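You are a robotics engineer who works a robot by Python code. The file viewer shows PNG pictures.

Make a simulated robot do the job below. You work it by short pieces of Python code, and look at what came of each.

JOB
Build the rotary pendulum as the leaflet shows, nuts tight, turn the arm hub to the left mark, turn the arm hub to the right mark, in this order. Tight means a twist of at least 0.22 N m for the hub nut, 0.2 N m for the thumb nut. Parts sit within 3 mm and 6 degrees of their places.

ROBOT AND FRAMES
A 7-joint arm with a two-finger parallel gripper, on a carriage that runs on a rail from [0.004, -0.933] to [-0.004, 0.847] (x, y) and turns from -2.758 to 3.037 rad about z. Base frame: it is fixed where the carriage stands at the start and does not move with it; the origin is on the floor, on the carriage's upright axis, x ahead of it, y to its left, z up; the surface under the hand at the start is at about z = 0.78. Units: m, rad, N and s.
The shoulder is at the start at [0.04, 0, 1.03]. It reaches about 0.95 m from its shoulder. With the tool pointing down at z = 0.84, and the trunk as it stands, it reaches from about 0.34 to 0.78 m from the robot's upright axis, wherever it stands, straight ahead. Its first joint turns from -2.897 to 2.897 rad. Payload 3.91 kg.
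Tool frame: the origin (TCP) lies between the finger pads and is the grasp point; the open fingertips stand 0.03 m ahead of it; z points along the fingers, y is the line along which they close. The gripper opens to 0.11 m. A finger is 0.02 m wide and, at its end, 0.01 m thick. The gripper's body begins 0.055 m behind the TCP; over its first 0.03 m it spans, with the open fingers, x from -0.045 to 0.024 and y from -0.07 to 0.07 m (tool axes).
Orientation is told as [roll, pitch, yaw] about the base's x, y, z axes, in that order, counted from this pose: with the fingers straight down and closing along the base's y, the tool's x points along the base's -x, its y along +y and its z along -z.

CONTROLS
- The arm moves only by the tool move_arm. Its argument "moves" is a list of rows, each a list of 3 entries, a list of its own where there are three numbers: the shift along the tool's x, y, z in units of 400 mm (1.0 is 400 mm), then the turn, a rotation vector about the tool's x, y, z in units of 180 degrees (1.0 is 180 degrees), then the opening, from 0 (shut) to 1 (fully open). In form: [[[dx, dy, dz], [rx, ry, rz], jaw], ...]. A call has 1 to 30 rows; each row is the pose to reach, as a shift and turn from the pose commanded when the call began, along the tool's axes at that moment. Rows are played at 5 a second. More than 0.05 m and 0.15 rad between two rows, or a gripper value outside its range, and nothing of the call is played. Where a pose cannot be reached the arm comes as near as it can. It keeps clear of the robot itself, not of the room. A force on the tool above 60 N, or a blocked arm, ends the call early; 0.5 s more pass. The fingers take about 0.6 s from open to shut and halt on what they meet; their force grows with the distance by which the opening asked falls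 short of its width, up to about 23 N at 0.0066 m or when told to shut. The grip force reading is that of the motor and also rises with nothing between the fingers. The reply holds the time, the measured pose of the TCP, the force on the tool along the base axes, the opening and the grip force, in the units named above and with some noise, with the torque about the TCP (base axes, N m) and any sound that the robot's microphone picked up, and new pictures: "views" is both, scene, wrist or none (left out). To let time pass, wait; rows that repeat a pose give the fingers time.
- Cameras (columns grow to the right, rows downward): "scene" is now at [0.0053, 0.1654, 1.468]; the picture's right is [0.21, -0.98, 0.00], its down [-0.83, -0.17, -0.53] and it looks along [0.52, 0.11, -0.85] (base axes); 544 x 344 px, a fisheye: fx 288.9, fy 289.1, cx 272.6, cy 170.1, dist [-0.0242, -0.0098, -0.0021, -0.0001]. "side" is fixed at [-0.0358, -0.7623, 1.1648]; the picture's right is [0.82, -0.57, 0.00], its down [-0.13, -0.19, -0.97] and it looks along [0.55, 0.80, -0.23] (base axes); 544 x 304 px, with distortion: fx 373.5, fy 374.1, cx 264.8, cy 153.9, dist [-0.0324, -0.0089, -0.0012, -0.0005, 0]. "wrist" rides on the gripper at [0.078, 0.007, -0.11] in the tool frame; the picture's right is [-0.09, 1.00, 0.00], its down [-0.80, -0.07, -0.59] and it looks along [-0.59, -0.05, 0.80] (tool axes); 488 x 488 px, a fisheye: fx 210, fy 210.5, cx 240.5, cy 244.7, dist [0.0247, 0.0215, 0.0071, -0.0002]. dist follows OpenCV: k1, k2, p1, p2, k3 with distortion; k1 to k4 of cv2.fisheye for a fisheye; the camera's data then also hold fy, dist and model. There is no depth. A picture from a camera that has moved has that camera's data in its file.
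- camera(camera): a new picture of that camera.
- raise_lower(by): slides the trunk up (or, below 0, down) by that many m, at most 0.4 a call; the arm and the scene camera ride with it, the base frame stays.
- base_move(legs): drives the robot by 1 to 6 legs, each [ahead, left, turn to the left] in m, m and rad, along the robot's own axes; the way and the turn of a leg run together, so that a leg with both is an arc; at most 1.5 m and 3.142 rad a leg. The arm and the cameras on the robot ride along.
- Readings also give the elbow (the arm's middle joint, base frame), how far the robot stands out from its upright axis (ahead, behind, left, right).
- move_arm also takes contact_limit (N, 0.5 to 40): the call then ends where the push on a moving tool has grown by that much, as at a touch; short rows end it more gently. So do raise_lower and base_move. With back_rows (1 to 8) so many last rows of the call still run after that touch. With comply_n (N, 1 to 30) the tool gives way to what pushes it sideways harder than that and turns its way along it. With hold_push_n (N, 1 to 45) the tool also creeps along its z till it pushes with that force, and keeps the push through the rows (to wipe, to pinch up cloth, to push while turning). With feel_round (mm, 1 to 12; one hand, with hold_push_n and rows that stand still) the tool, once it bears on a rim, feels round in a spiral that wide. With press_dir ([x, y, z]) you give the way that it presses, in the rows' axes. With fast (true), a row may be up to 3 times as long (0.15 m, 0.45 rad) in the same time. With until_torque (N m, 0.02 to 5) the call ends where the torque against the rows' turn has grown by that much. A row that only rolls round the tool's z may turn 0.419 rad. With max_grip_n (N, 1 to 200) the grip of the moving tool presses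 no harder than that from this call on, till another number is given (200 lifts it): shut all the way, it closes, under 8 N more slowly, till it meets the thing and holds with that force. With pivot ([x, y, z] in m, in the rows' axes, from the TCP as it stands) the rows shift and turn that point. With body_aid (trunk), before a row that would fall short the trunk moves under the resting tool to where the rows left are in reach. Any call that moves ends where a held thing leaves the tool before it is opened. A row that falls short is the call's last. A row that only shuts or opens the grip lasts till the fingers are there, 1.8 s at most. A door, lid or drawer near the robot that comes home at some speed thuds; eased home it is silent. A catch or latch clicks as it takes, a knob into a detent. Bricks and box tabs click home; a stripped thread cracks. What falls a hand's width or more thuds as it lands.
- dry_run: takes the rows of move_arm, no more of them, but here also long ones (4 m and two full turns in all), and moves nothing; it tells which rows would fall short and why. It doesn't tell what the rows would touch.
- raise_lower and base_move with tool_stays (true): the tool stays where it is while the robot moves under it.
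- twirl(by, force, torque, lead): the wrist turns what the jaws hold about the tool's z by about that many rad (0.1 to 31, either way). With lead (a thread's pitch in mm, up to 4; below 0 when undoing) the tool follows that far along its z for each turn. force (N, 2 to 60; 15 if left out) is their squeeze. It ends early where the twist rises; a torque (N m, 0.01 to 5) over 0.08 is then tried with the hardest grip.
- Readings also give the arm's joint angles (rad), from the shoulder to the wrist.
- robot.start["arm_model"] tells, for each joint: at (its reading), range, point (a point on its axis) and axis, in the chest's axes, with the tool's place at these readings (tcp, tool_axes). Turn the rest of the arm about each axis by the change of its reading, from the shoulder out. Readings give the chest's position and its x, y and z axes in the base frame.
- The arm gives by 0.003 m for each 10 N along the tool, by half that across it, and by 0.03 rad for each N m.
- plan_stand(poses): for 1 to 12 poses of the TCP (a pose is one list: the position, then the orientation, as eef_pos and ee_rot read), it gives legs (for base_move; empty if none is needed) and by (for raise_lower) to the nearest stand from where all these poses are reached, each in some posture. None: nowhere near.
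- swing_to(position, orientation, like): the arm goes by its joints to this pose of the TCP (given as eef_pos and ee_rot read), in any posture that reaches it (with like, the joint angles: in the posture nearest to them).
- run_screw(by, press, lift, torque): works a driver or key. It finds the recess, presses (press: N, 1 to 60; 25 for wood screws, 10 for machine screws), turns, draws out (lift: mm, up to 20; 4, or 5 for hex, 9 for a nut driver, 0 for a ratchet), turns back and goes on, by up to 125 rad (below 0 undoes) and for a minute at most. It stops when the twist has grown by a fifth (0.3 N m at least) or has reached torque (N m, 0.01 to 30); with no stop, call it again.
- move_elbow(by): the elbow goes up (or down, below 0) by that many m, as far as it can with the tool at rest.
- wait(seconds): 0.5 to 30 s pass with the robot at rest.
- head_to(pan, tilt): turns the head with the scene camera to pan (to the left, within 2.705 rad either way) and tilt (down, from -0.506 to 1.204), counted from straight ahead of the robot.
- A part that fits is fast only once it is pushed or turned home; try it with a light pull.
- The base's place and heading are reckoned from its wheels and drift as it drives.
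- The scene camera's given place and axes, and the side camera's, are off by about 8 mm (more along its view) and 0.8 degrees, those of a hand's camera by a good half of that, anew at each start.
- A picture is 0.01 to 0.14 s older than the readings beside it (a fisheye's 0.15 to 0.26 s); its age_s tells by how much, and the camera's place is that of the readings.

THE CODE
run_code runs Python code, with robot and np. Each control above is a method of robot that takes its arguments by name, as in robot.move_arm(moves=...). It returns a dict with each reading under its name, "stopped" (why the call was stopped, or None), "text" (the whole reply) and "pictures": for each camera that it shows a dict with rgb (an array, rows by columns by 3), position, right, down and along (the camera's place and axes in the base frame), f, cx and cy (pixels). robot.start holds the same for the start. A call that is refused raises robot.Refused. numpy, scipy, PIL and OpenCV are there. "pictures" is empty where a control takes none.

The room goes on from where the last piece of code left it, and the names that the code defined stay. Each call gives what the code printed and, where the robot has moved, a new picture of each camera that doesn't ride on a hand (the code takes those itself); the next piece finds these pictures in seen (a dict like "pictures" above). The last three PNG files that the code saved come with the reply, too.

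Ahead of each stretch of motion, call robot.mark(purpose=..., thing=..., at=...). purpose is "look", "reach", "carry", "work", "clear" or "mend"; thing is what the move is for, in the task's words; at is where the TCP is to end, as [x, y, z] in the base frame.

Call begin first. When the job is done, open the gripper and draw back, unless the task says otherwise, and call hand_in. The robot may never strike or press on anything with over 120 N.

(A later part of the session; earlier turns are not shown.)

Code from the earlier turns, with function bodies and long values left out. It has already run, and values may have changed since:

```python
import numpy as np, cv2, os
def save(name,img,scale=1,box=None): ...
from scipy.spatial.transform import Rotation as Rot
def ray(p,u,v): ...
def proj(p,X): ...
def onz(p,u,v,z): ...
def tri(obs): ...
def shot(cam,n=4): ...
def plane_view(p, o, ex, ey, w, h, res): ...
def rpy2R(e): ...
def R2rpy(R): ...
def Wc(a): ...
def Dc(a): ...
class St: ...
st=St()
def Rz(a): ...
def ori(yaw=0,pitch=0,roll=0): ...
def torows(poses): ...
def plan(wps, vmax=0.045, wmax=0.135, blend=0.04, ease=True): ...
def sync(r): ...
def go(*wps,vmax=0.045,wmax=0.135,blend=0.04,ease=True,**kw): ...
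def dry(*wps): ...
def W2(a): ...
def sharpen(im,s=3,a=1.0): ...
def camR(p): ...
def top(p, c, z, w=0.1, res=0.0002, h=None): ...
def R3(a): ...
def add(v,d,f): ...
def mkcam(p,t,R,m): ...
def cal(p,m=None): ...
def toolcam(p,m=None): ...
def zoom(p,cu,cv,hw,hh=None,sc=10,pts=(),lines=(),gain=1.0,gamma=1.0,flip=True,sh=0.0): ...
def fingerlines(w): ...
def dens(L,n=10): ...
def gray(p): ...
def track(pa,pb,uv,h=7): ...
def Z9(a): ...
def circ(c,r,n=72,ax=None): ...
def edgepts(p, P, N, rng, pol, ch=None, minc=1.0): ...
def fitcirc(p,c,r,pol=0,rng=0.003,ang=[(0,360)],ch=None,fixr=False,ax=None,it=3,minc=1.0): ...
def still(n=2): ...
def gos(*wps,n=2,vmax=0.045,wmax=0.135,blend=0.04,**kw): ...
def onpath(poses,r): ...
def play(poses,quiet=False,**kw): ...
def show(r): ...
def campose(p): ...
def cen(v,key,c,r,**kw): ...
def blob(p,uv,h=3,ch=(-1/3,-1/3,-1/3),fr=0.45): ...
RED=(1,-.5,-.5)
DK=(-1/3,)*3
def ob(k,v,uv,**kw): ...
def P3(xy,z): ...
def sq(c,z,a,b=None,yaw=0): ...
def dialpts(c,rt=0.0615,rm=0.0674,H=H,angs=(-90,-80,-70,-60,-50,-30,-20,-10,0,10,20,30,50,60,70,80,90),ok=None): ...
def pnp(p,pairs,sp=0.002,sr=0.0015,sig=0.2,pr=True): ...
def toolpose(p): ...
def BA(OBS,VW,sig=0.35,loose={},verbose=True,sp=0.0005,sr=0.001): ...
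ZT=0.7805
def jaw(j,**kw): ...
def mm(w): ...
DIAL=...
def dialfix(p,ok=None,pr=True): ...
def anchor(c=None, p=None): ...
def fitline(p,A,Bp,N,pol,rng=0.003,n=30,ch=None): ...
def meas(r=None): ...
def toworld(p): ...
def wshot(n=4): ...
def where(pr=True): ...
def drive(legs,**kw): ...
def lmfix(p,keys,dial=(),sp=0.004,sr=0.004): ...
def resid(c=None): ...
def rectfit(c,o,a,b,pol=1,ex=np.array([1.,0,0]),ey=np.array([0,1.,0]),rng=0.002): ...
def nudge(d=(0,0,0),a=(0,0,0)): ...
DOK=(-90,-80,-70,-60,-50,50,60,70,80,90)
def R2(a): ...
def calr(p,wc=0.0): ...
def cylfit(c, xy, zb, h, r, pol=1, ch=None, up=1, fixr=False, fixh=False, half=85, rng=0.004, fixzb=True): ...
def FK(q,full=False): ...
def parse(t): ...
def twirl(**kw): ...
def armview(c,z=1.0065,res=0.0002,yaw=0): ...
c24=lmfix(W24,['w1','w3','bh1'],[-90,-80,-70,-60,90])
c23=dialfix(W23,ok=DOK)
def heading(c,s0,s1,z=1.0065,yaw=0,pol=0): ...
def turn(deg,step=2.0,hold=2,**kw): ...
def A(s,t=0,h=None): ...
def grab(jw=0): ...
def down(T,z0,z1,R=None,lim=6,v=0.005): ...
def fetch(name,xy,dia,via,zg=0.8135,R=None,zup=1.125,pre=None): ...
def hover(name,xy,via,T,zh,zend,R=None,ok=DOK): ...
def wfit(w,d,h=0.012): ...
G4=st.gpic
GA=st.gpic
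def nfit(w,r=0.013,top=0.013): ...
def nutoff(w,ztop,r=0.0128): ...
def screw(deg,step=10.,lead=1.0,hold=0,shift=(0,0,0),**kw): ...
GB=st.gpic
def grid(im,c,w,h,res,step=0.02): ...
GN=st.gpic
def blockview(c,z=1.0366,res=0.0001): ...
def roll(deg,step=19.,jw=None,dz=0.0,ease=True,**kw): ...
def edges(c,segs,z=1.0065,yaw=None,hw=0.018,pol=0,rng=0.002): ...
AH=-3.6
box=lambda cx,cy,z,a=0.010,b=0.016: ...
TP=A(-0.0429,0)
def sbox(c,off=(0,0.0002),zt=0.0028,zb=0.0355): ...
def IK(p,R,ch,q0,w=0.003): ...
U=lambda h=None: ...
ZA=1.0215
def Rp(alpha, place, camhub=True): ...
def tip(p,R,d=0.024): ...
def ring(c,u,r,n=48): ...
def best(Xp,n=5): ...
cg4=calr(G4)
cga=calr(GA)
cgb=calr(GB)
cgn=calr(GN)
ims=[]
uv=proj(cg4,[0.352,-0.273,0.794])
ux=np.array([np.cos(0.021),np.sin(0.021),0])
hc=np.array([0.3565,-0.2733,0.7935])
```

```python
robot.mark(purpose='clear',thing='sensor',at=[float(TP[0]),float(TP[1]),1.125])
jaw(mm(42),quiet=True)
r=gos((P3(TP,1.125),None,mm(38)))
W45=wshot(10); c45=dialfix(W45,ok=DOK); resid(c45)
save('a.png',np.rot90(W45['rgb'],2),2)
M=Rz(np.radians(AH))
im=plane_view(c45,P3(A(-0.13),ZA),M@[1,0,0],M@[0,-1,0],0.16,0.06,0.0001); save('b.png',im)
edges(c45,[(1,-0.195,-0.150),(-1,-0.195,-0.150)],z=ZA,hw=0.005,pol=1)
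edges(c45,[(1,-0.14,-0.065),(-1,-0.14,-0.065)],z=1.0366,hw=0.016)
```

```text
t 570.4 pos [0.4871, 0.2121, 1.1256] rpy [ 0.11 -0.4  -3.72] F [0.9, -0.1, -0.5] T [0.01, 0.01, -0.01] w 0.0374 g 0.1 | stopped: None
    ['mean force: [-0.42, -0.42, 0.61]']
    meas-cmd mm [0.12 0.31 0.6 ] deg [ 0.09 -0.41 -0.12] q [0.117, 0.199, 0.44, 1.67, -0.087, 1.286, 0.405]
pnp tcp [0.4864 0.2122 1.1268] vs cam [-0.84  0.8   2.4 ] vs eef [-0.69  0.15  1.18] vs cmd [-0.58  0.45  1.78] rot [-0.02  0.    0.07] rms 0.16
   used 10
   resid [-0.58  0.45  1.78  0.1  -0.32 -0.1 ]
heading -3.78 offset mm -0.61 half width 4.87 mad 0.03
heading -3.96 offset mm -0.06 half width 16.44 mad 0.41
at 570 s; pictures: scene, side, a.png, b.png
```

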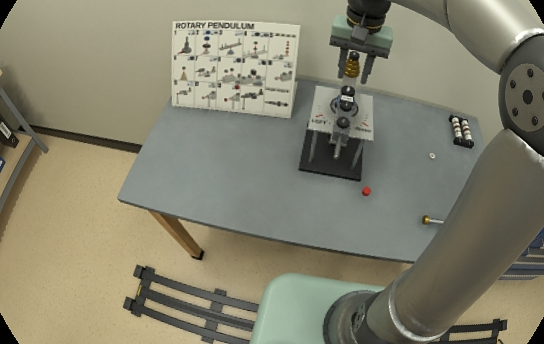

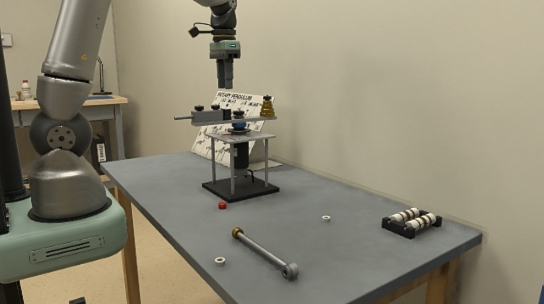

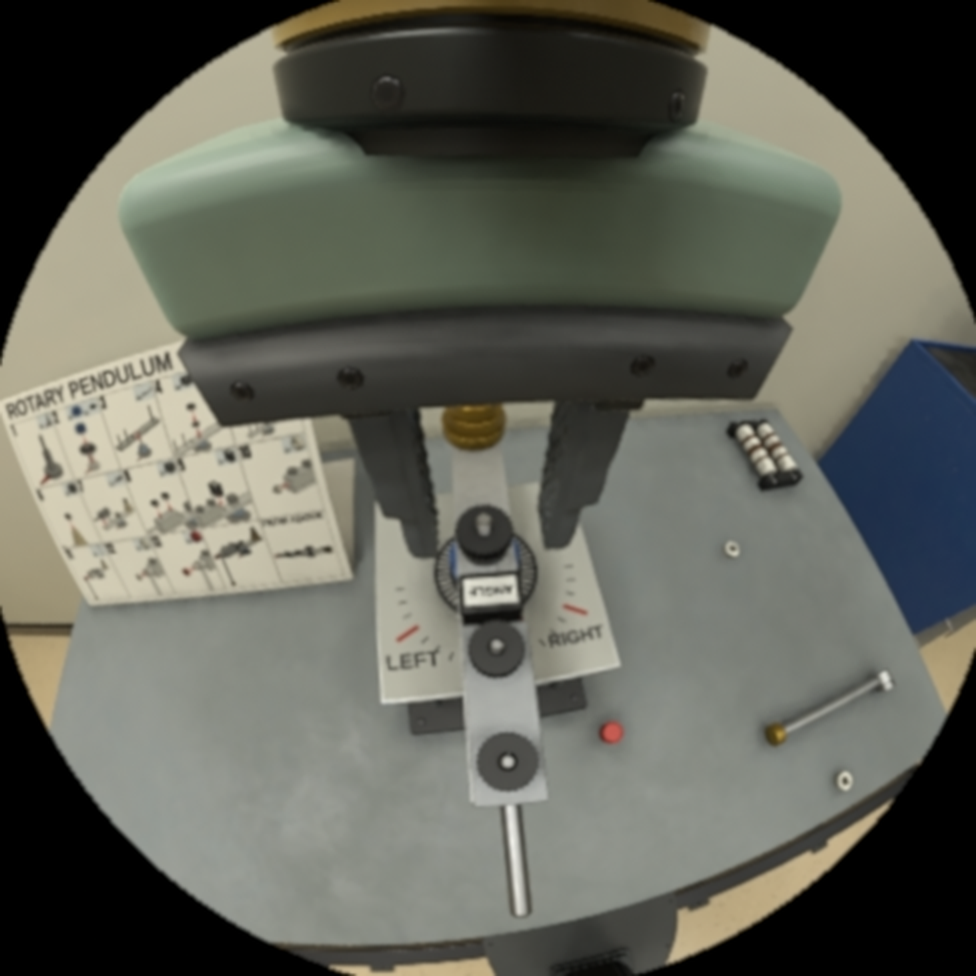

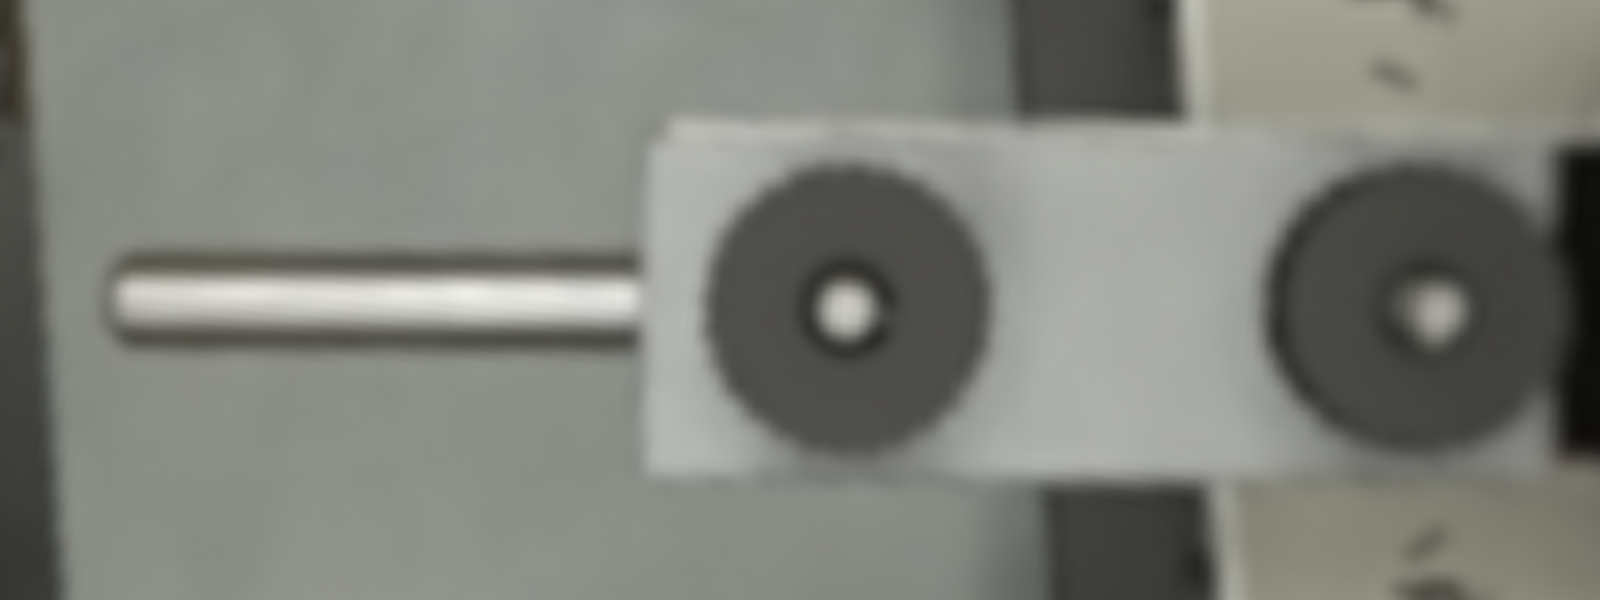

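```python
WH=(1/3,1/3,1/3)
def spfit(c,xy,h=0.008,rng=0.003):
    q,r=fitcirc(c,P3(xy,ZT+h),0.0105,pol=-1,rng=rng); return q
for nm,cs,xy in (('sp1',(cgb,cgn,c45),[0.585,-0.124]),('sp2',(cga,c45),[0.2645,-0.159])):
    obs=[]
    for c in cs:
        q=spfit(c,xy,rng=0.004); obs.append((c,*proj(c,q)))
    print(nm,tri(obs))
q,_=fitcirc(c45,[0.409,0.1,ZT+0.014],0.011,pol=-1,ch=RED,rng=0.004)
robot.mark(purpose='reach',thing='spacer',at=[0.585,-0.124,0.812])
p0,_=meas()
r=drive([[0,-0.23,0]])
W46=wshot(8); save('a.png',np.rot90(W46['rgb'],2),2)
print(r['text'])
```

```text
circle [ 0.5853 -0.1253  0.7885] dia mm 20.33 n 90 / 90 mad 0.072
circle [ 0.5832 -0.1196  0.7885] dia mm 20.49 n 90 / 90 mad 0.125
circle [ 0.5849 -0.1259  0.7885] dia mm 22.01 n 90 / 90 mad 0.296
sp1 (array([ 0.5846, -0.1232,  0.7915]), array([0.001 , 0.0004, 0.0009]))
circle [ 0.2649 -0.161   0.7885] dia mm 20.38 n 90 / 90 mad 0.057
circle [ 0.2636 -0.1623  0.7885] dia mm 21.07 n 90 / 90 mad 0.165
sp2 (array([ 0.2665, -0.156 ,  0.7958]), array([0.0005, 0.0005]))
circle [0.4081 0.1    0.7945] dia mm 21.39 n 90 / 90 mad 0.16
t 572.3 pos [0.4882, -0.0198, 1.1263] rpy [ 0.11 -0.23 -3.95] F [0.4, 0.2, -0.6] T [-0.01, -0.01, 0.02] w 0.0374 g 0.0 | stopped: None
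   base [0.     0.0948 0.003 ] -> [ 0.0021 -0.135  -0.003 ] meas-cmd mm [-1.58  1.13  1.3 ] deg [ 0.1  -0.24 -0.01]
time: 572.3
eef_pos: [0.4882, -0.0198, 1.1263]
ee_rot: [0.002, -0.004, -0.069]
wrist_force: [0.4, 0.2, -0.6]
wrist_torque: [-0.01, -0.01, 0.02]
width: 0.0374
grasp_force: 0.0
joint angles: [0.117, 0.199, 0.44, 1.67, -0.087, 1.288, 0.405]
elbow: [0.1518, -0.1339, 1.3931]
trunk travel left (down, up): [-0.472, 0.118]
robot x, y, heading: [0.0021, -0.135, -0.003]
stands out: [0.537, 0.209, 1.195, 1.007]
chest position: [0.0003, -0.1375, 1.0277]
chest axes: [[1.0, -0.004, 0.0], [0.004, 1.0, 0.0001], [0.0, -0.0001, 1.0]]
head pan, tilt: [0.208, 1.012]
at 572 s; pictures: scene, side, a.png
```

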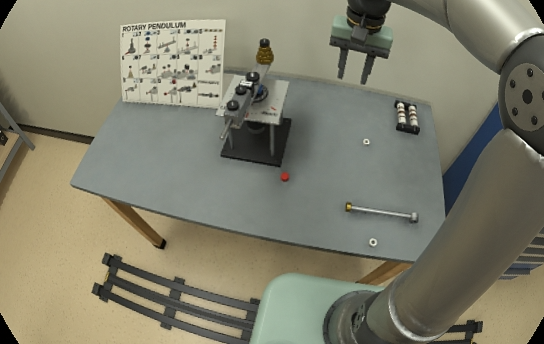

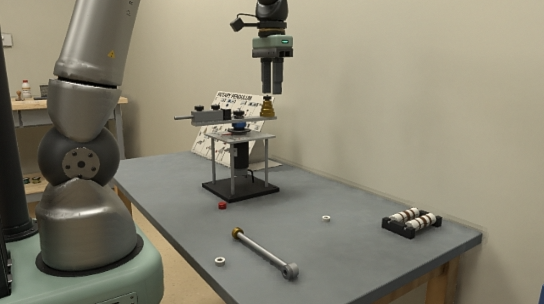

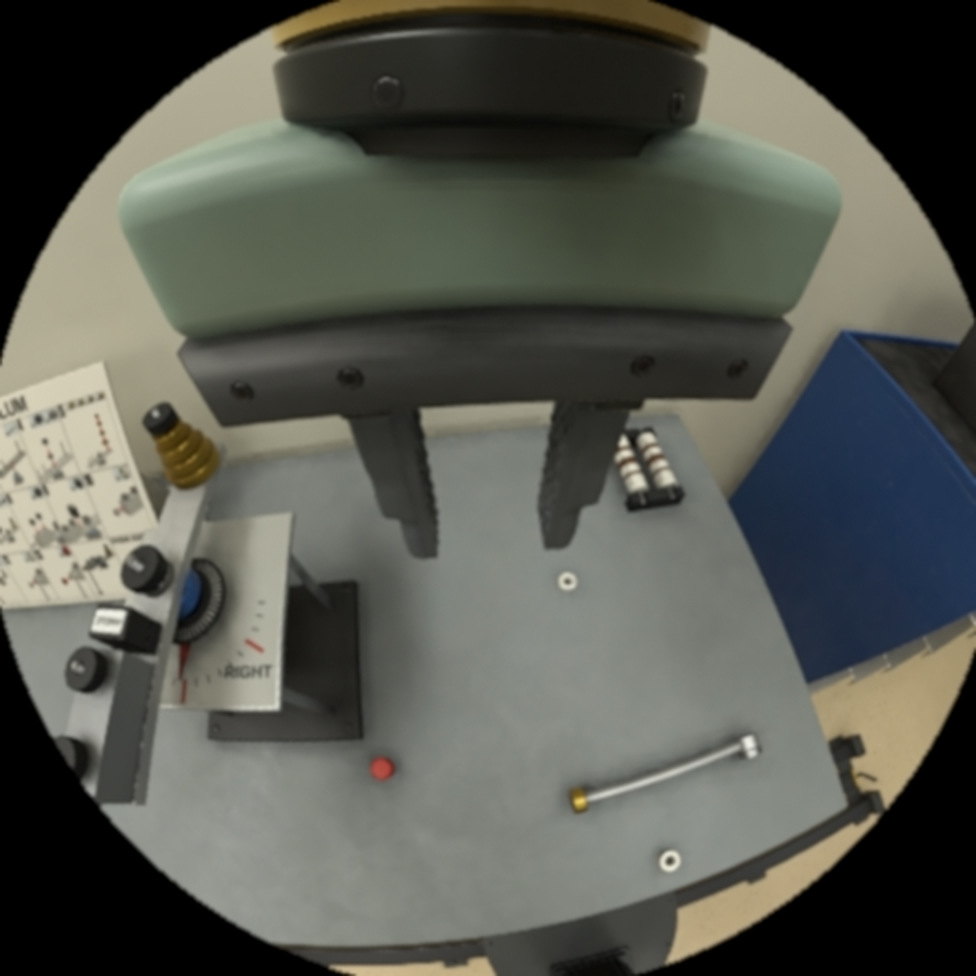

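```python
c46=cal(W46)
prs=[]
for a in (-90,-80,-70,-60,-50,-20,-10):
    X_=DIAL[a]; uv=proj(c46,X_); sc=np.linalg.norm(proj(c46,X_+[0,0.001,0])-uv); red=abs(a)==60
    q=blob(W46,uv,h=(6 if red else 2.5),ch=RED if red else DK); print(a,np.round(q-uv,2)); prs.append((X_,q))
ob={}
for nm,xy,h,ch_,r_ in (('sp1',[0.5846,-0.1238],0.010,None,0.0105),('sp2',[0.265,-0.159],0.010,None,0.0105),('cap',[0.4085,0.1],0.015,RED,0.0107)):
    q5,_=fitcirc(c45,P3(xy,ZT+h),r_,pol=-1,ch=ch_,rng=0.004); q6,_=fitcirc(c46,P3(xy,ZT+h),r_,pol=-1,ch=ch_,rng=0.004)
    ob[nm]=(q5,proj(c46,q6)); prs.append((q5,proj(c46,q6)))
c46=pnp(W46,prs,sp=0.004,sr=0.004,sig=0.25); print([np.round(proj(c46,a)-b,1).tolist() for a,b in prs])
print('yaw',np.round(np.degrees(Rot.from_matrix(c46['Rt']@ori(AH).T).as_rotvec()),2),'before',np.round(np.degrees(Rot.from_matrix(c45['Rt']@ori(AH).T).as_rotvec()),2),c45['t'],c46['t'])
for nm in ob: print(nm,tri([(c45,*proj(c45,ob[nm][0])),(c46,*ob[nm][1])]))
```

```text
-90 [-0.64  0.17]
-80 [-0.77  0.44]
-70 [-0.78  0.3 ]
-60 [-1.07  0.22]
-50 [-0.38  0.6 ]
-20 [-0.83  0.71]
-10 [-0.59  1.02]
circle [ 0.5841 -0.1243  0.7905] dia mm 21.92 n 90 / 90 mad 0.293
circle [ 0.5845 -0.1258  0.7905] dia mm 21.21 n 90 / 90 mad 0.158
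circle [ 0.2643 -0.1606  0.7905] dia mm 20.98 n 90 / 90 mad 0.164
circle [ 0.2657 -0.1608  0.7905] dia mm 20.62 n 90 / 90 mad 0.107
circle [0.4081 0.1003 0.7955] dia mm 21.34 n 90 / 90 mad 0.159
circle [0.4093 0.0974 0.7955] dia mm 21.53 n 90 / 90 mad 0.144
pnp tcp [ 0.4883 -0.0201  1.1258] vs cam [1.25 0.14 1.3 ] vs eef [ 0.05 -0.28 -0.49] vs cmd [-1.53  0.85  0.81] rot [0.12 0.12 0.  ] rms 0.28
[[-0.1, 0.3], [0.0, 0.0], [0.0, 0.2], [0.3, 0.3], [-0.4, -0.1], [-0.0, -0.2], [-0.3, -0.5], [0.2, 0.1], [-0.1, -0.2], [0.9, -0.0]]
yaw [ 0.18 -0.04 -0.18] before [ 0.1  -0.22 -0.  ] [0.4864 0.2122 1.1268] [ 0.4883 -0.0201  1.1258]
sp1 (array([ 0.5842, -0.1248,  0.7898]), array([0.0002, 0.0002]))
sp2 (array([ 0.2645, -0.1605,  0.7905]), array([0.0002, 0.0002]))
cap (array([0.4081, 0.0994, 0.7921]), array([0., 0.]))
at 572 s; pictures: none, as the robot has not moved
```

```python
st.p=np.array([0.4885,-0.0205,1.125]); st.R=ori(AH)
NT=np.array([-0.5,0,np.sqrt(3)/2]); ET=np.array([np.sqrt(3)/2,0,0.5])   # tool frame: part's axis (top->bottom), and across it toward the camera
def Btool(clear): return np.array([-0.010,0,0.030])+clear*NT+0.0008*ET
RPK=ori(AH,30); SP1=np.array([0.5845,-0.1243])
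Pk=P3(SP1,ZT)-RPK@Btool(0.0018); print(Pk)
robot.mark(purpose='reach',thing='spacer',at=[float(v) for v in Pk])
r=gos((Pk+[0,0,0.09],RPK,mm(37)),(Pk,None,None),blend=0.06,n=1); resid()
W47=wshot(8); c47=calr(W47)
q,rr=fitcirc(c47,P3(SP1,ZT+0.010),0.0105,pol=-1,rng=0.004)
qb=c47['Rt'].T@(q-[0,0,0.010]-c47['t']); print('bottom centre in tool',qb,'wanted',Btool(0.0018))
save('a.png',np.rot90(W47['rgb'],2),2)
uv=proj(c47,q); save('b.png',zoom(c47,uv[0],uv[1],45,35,sc=12,lines=[circ(q,rr),circ(q-[0,0,0.01],rr)]+[[c47['t']+c47['Rt']@np.array([x,sg*W47['w']/2,z]) for x,z in ((-0.01,0),(-0.01,0.03),(0.01,0.03),(0.01,0))] for sg in (1,-1)]))
```

```text
[ 0.5916 -0.1247  0.8133]
t 575.4 pos [0.5924, -0.1217, 0.8159] rpy [-0.06 29.56 -4.07] F [0.3, 0.2, -0.5] T [0.03, -0.01, 0.0] w 0.0374 g 0.1 | stopped: None
    meas-cmd mm [0.77 3.05 2.62] deg [-0.08 -0.43 -0.44] q [0.148, 1.063, 0.304, 1.196, -0.199, 1.433, 0.22]
   resid [ 0.83  2.53  2.75 -0.07 -0.36 -0.44]
circle [ 0.5853 -0.1223  0.7905] dia mm 20.08 n 90 / 90 mad 0.051
bottom centre in tool [-0.0114 -0.0005  0.0344] wanted [-0.0102  0.      0.032 ]
at 575 s; pictures: scene, side, a.png, b.png
```

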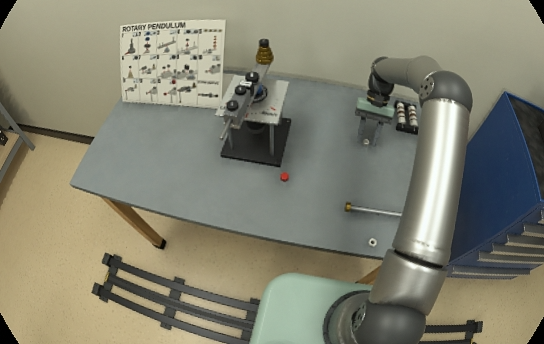

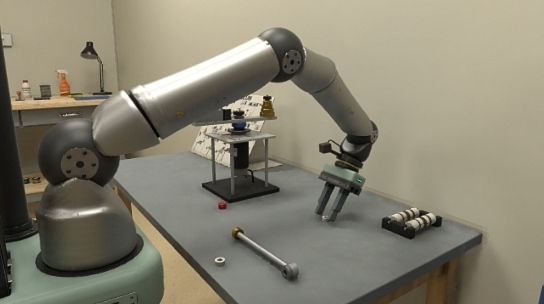

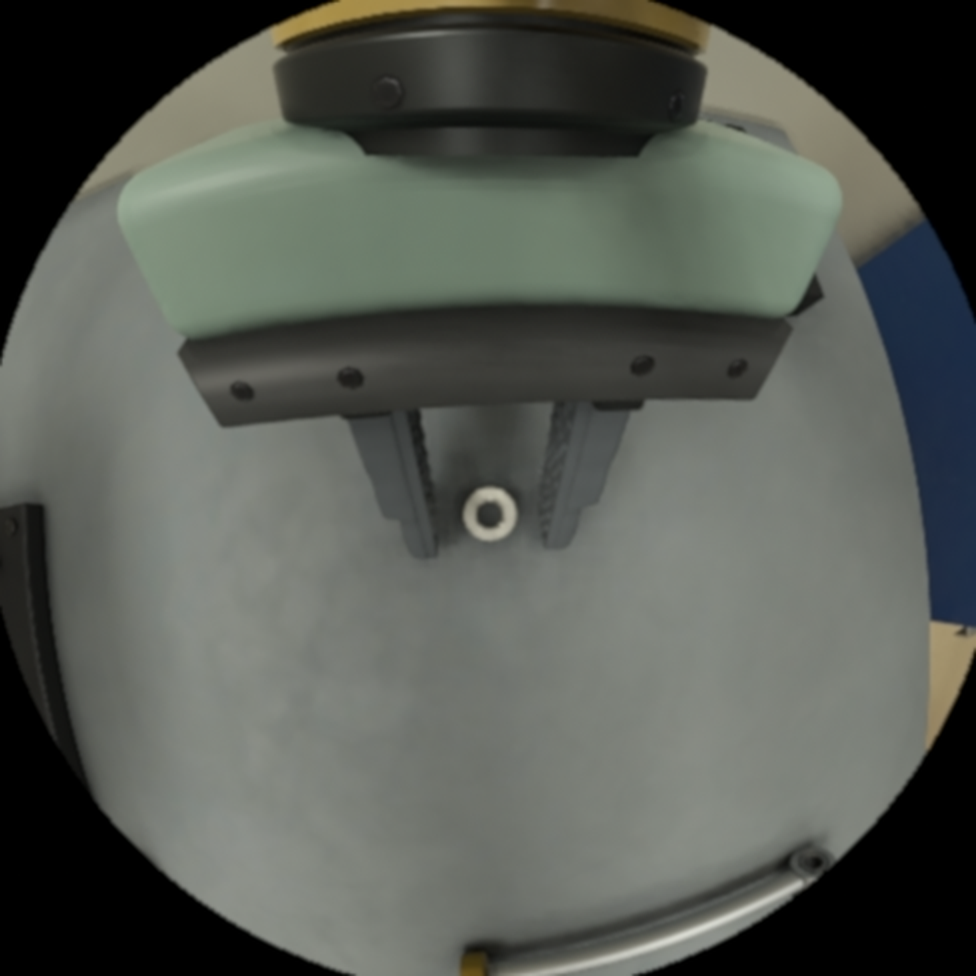

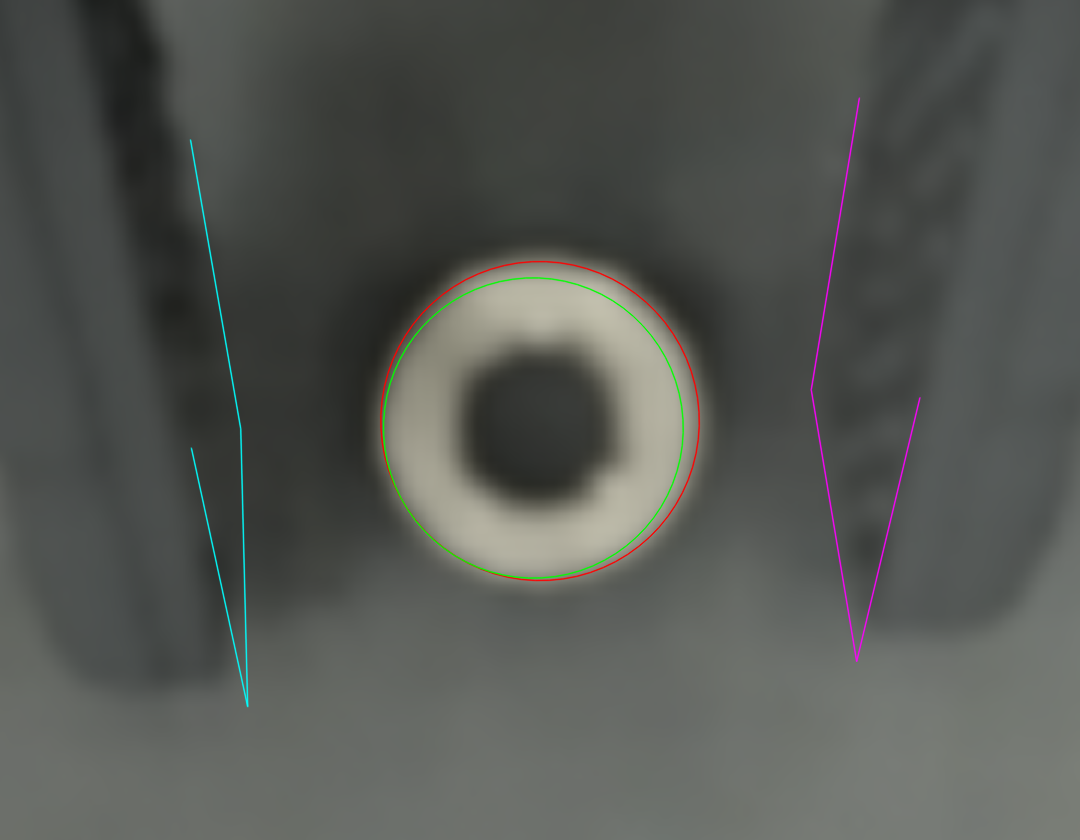

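```python
nudge((0,0,2.7))
Pk2=st.p+np.array([0.0008,0,-0.0032])
r=play([(Pk2,st.R,mm(31))],contact_limit=5)
r=grab()
G1=wshot(8); cg=calr(G1); tc=toolcam(G1)
q,rr=fitcirc(cg,P3(SP1,ZT+0.010),0.0103,pol=-1,rng=0.004)
qb=cg['Rt'].T@(q-[0,0,0.010]-cg['t']); print('bottom centre in tool',qb,'wanted',Btool(0.0018),'axis',cg['Rt'].T@[0,0,-1])
uv=proj(cg,q); save('b.png',zoom(cg,uv[0],uv[1],45,35,sc=12,lines=[circ(q,rr),circ(q-[0,0,0.01],rr)]+[[cg['t']+cg['Rt']@np.array([x,sg*G1['w']/2,z]) for x,z in ((-0.01,0),(-0.01,0.03),(0.01,0.03),(0.01,0))] for sg in (1,-1)]))
SD=shot('side',8); uv=proj(SD,q); save('a.png',zoom(SD,uv[0],uv[1]-10,25,sc=16,flip=False))
```

```text
t 576.1 pos [0.592, -0.1211, 0.8133] rpy [-0.06 29.56 -4.07] F [-0.2, -0.6, -0.9] T [-0.02, 0.0, -0.03] w 0.0317 g 0.1 | stopped: None
    meas-cmd mm [-0.43  3.65  0.52] deg [-0.08 -0.43 -0.44] q [0.147, 1.068, 0.302, 1.194, -0.199, 1.429, 0.22]
t 576.7 pos [0.593, -0.1225, 0.8115] rpy [-0.06 29.56 -4.01] F [-1.1, -0.1, -0.5] T [0.02, 0.01, 0.0] w 0.0186 g 23.6 | stopped: None
    ['mean force: [-0.18, 0.1, 0.52]']
    meas-cmd mm [ 0.57  2.25 -1.28] deg [-0.08 -0.43 -0.38] q [0.147, 1.07, 0.302, 1.194, -0.199, 1.428, 0.22]
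   grip z 0.8114
circle [ 0.586  -0.1218  0.7905] dia mm 19.89 n 90 / 90 mad 0.156
bottom centre in tool [-0.0092  0.0002  0.0304] wanted [-0.0102  0.      0.032 ] axis [-0.4941  0.0005  0.8694]
at 577 s; pictures: scene, side, b.png, a.png
```

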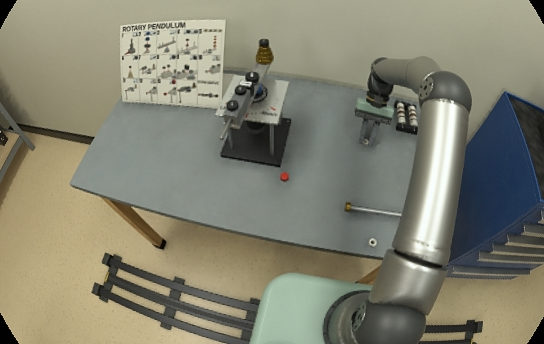

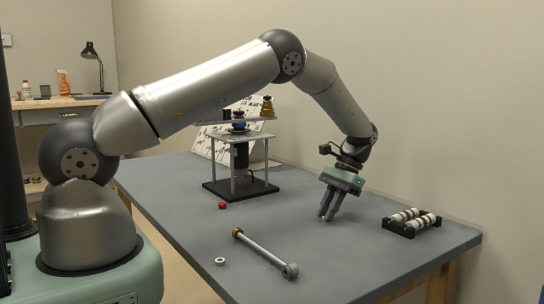

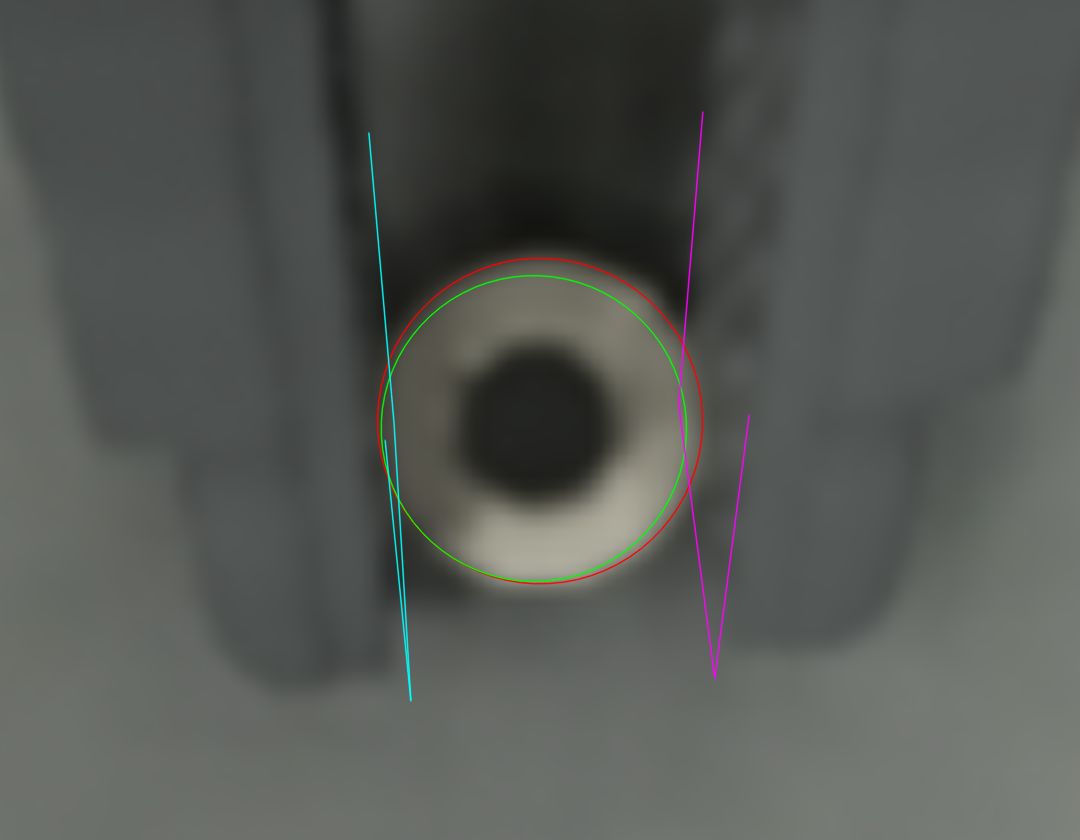

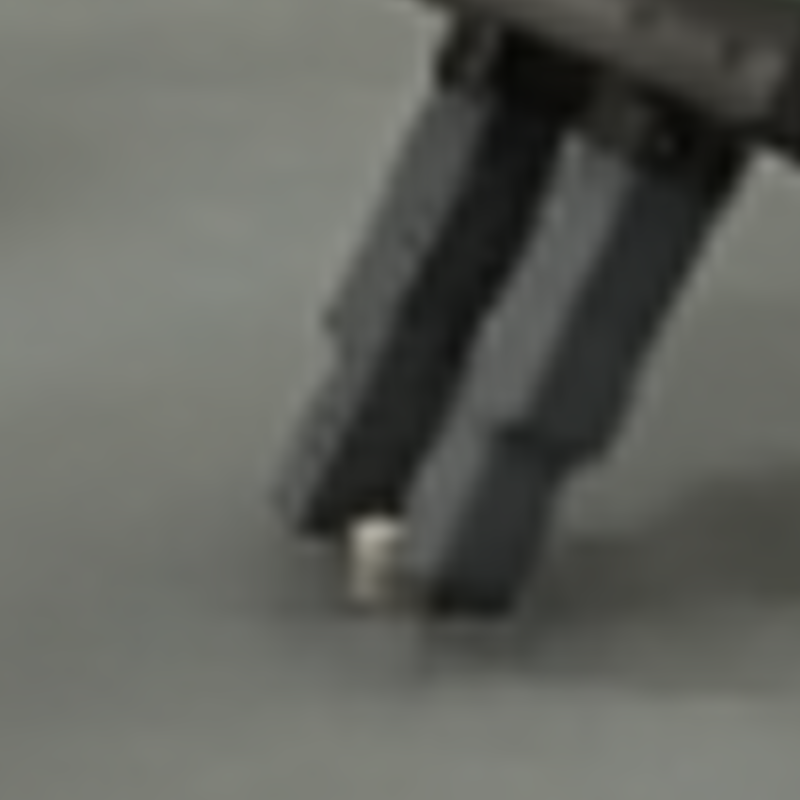

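```python
def align(R,n,u):
    a=R@n; a=a/np.linalg.norm(a); v=np.cross(a,u); return Rot.from_rotvec(v/np.linalg.norm(v)*np.arcsin(np.linalg.norm(v))).as_matrix()@R
nt=cg['Rt'].T@np.array([0,0,-1.]); QB=qb.copy()
RI=align(ori(AH,-60),nt,U())
def AX(s,t=0,dz=0): return P3(A(s,t),ZA+dz)
def tcpfor(s,t=0,dz=0): return AX(s,t,dz)-RI@QB
print(tcpfor(-0.212),tcpfor(-0.145))
wps=[(st.p+[-0.005,0.005,0.09],None,None),(np.array([0.37,0.06,1.03]),ori(AH,-30),None),(tcpfor(-0.245),RI,None),(tcpfor(-0.211),None,None)]
ps=plan(wps,blend=0.05); print(len(ps))
dry(*(ps[:28]+[(tcpfor(-0.145),RI,0)]))
ch=np.array(st.last['chest position']); q=np.array(st.last['joint angles'])
for p,R,j in ps[::2]+[ps[-1]]:
    q,e=IK(p,R,ch,q,w=0.0003); print(np.round(p,3),np.round(q,2),round(e*1000,1))
```

```text
[0.2873 0.2241 1.0285] [0.3542 0.2199 1.0285]
17
every row is in reach
[ 0.591 -0.123  0.838] [ 0.16  1.02  0.3   1.21 -0.19  1.47  0.21] 0.0
[ 0.571 -0.106  0.908] [ 0.17  0.84  0.35  1.36 -0.17  1.45  0.25] 0.0
[ 0.521 -0.065  0.942] [ 0.16  0.55  0.39  1.73 -0.16  1.1   0.35] 0.0
[ 0.467 -0.02   0.973] [ 0.12  0.28  0.45  2.03 -0.19  0.82  0.51] 0.0
[0.414 0.024 1.004] [ 0.03  0.04  0.52  2.24 -0.32  0.62  0.8 ] 0.0
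[0.362 0.074 1.027] [-0.09 -0.11  0.67  2.37 -0.68  0.57  1.36] 0.0
[0.312 0.143 1.029] [-0.53 -0.    0.63  2.38 -1.13  0.83  2.06] 0.0
[0.269 0.209 1.029] [-0.81  0.22  0.67  2.29 -1.33  1.22  2.4 ] 0.0
[0.288 0.224 1.029] [-0.86  0.27  0.58  2.24 -1.39  1.24  2.41] 0.0
[0.288 0.224 1.029] [-0.9   0.26  0.54  2.24 -1.38  1.23  2.41] 0.0
at 577 s; pictures: scene, side
```

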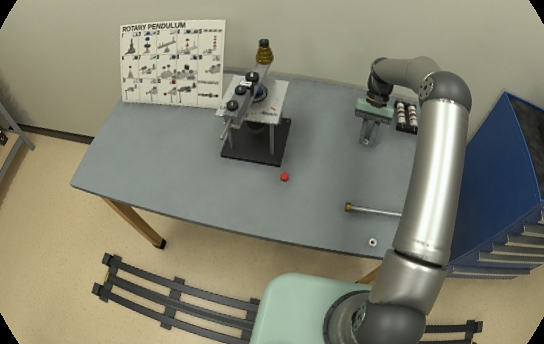

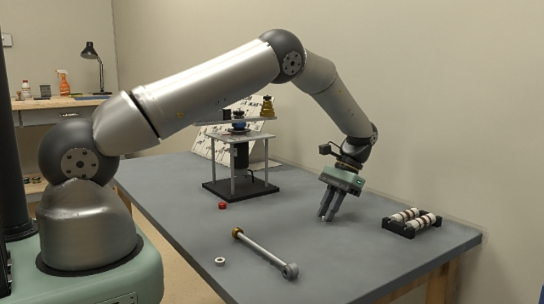

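```python
robot.mark(purpose='carry',thing='spacer',at=[float(v) for v in tcpfor(-0.145)])
r=gos((st.p+[-0.005,0.005,0.09],None,None),(np.array([0.345,0.06,1.04]),ori(AH,-32),None),(tcpfor(-0.245,0,0.022),RI,None),(tcpfor(-0.220,0,0.018),None,None),blend=0.05); resid()
W48=wshot(10); c48=calr(W48)
save('a.png',np.rot90(W48['rgb'],2),2)
def endface(s=-0.145): return [[AX(s,t,dz) for t,dz in ((0.016,-0.015),(0.016,0.015),(-0.016,0.015),(-0.016,-0.015),(0.016,-0.015))],[AX(s,t,dz) for t,dz in ((0.018,-0.023),(0.018,-0.015),(-0.018,-0.015),(-0.018,-0.023),(0.018,-0.023))]]
uv=proj(c48,AX(-0.2)); save('b.png',zoom(c48,uv[0],uv[1],50,45,sc=12,gamma=0.7,lines=[ring(AX(-0.1995),U(),0.005),ring(c48['t']+c48['Rt']@(QB-0.01*nt),c48['Rt']@nt,0.01)]+endface()))
```

```text
t 580.6 pos [0.2795, 0.2271, 1.043] rpy [  0.11 -60.5   -4.13] F [0.4, -0.7, -0.5] T [0.02, 0.02, -0.01] w 0.0186 g 23.2 | stopped: None
    ['mean force: [-0.05, 0.17, 0.18]']
    meas-cmd mm [ 0.15  2.46 -3.54] deg [ 0.05 -0.12 -0.4 ] q [-0.482, 0.387, 1.072, 2.215, -1.44, 1.449, 2.407]
   resid [ 0.01  1.6  -3.46  0.02 -0.12 -0.38]
at 581 s; pictures: scene, side, a.png, b.png
```

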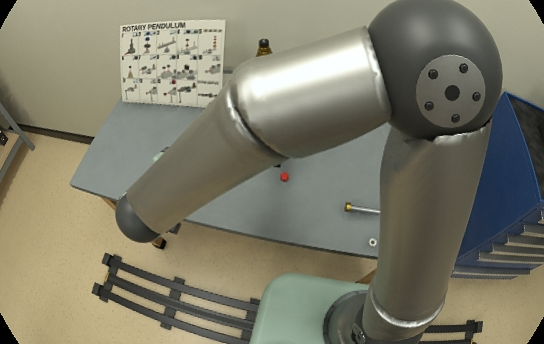

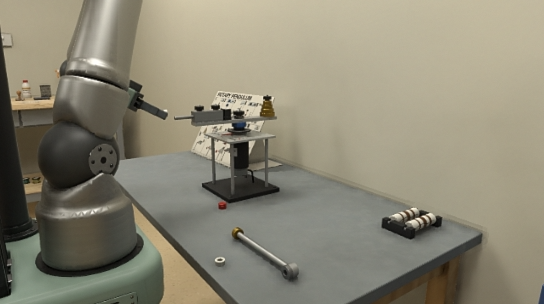

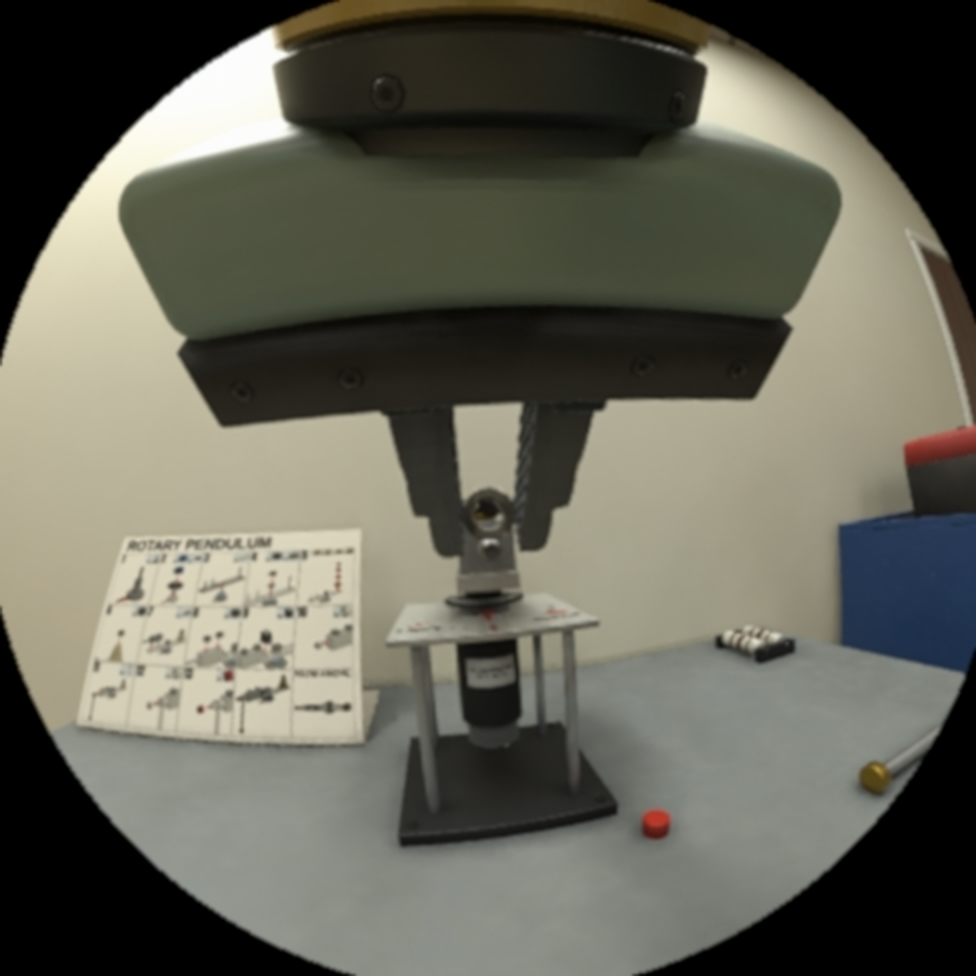

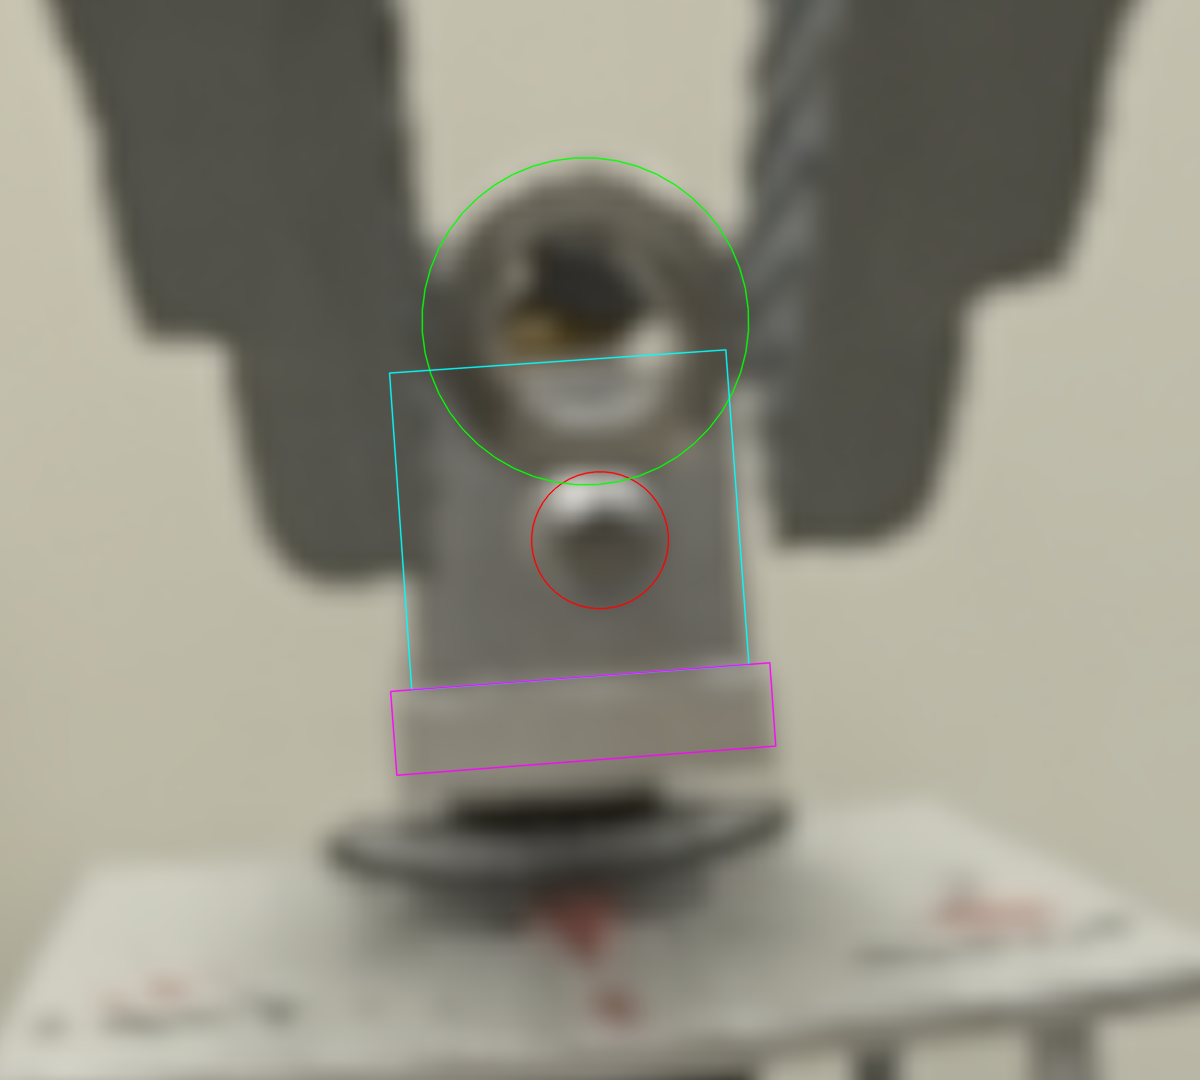

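```python
zoom(c48,uv[0],uv[1],50,45,sc=12); ub=zoom.inv(588,335); ut=zoom.inv(597,538)
def onplane(c,uv,o,n):
    d=ray(c,*uv); return c['position']+d*((np.array(o)-c['position'])@n)/(d@n)
tc=toolcam(W48); mid=onplane(tc,ub,QB-0.005*nt,nt); print('mid',mid,'was',QB-0.005*nt,np.round((mid-QB+0.005*nt)*1000,2))
tipw=onplane(c48,ut,AX(-0.1985),U()); print('tip off mm',np.round((tipw-AX(-0.1985))*1000,2))
ey_=np.array([0,1.,0]); e2=np.cross(ey_,nt)
q,rr=fitcirc(tc,mid-0.004*nt,0.0098,pol=1,rng=0.002,ang=[(140,220)],ax=(e2,ey_),fixr=True)
tg=toolcam(G1); 
for t_ in (toolcam(W47),tg): fitcirc(t_,QB-0.01*nt,0.0055,pol=1,rng=0.002,ax=(e2,ey_))
u0=proj(tc,mid)
save('a.png',np.hstack([zoom(t_,u0[0],u0[1],20,sc=20,gamma=0.7,lines=[ring(mid,nt,0.0056),ring(mid-0.004*nt,nt,0.010)]) for t_ in (tg,tc)]))
SD=shot('side',12); uv_=proj(SD,AX(-0.215,0,0.01)); save('b.png',zoom(SD,uv_[0],uv_[1],30,20,sc=20,flip=False))
```

```text
mid [-0.0061 -0.0001  0.0264] was [-0.0067  0.0002  0.026 ] [ 0.62 -0.33  0.35]
tip off mm [0.01 0.13 0.1 ]
circle [-0.004   0.0002  0.023 ] dia mm 19.6 n 20 / 20 mad 0.069
circle [-0.0037 -0.0001  0.022 ] dia mm 9.87 n 90 / 90 mad 0.088
circle [-0.0039  0.0005  0.0219] dia mm 9.77 n 90 / 90 mad 0.091
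at 581 s; pictures: a.png, b.png
```

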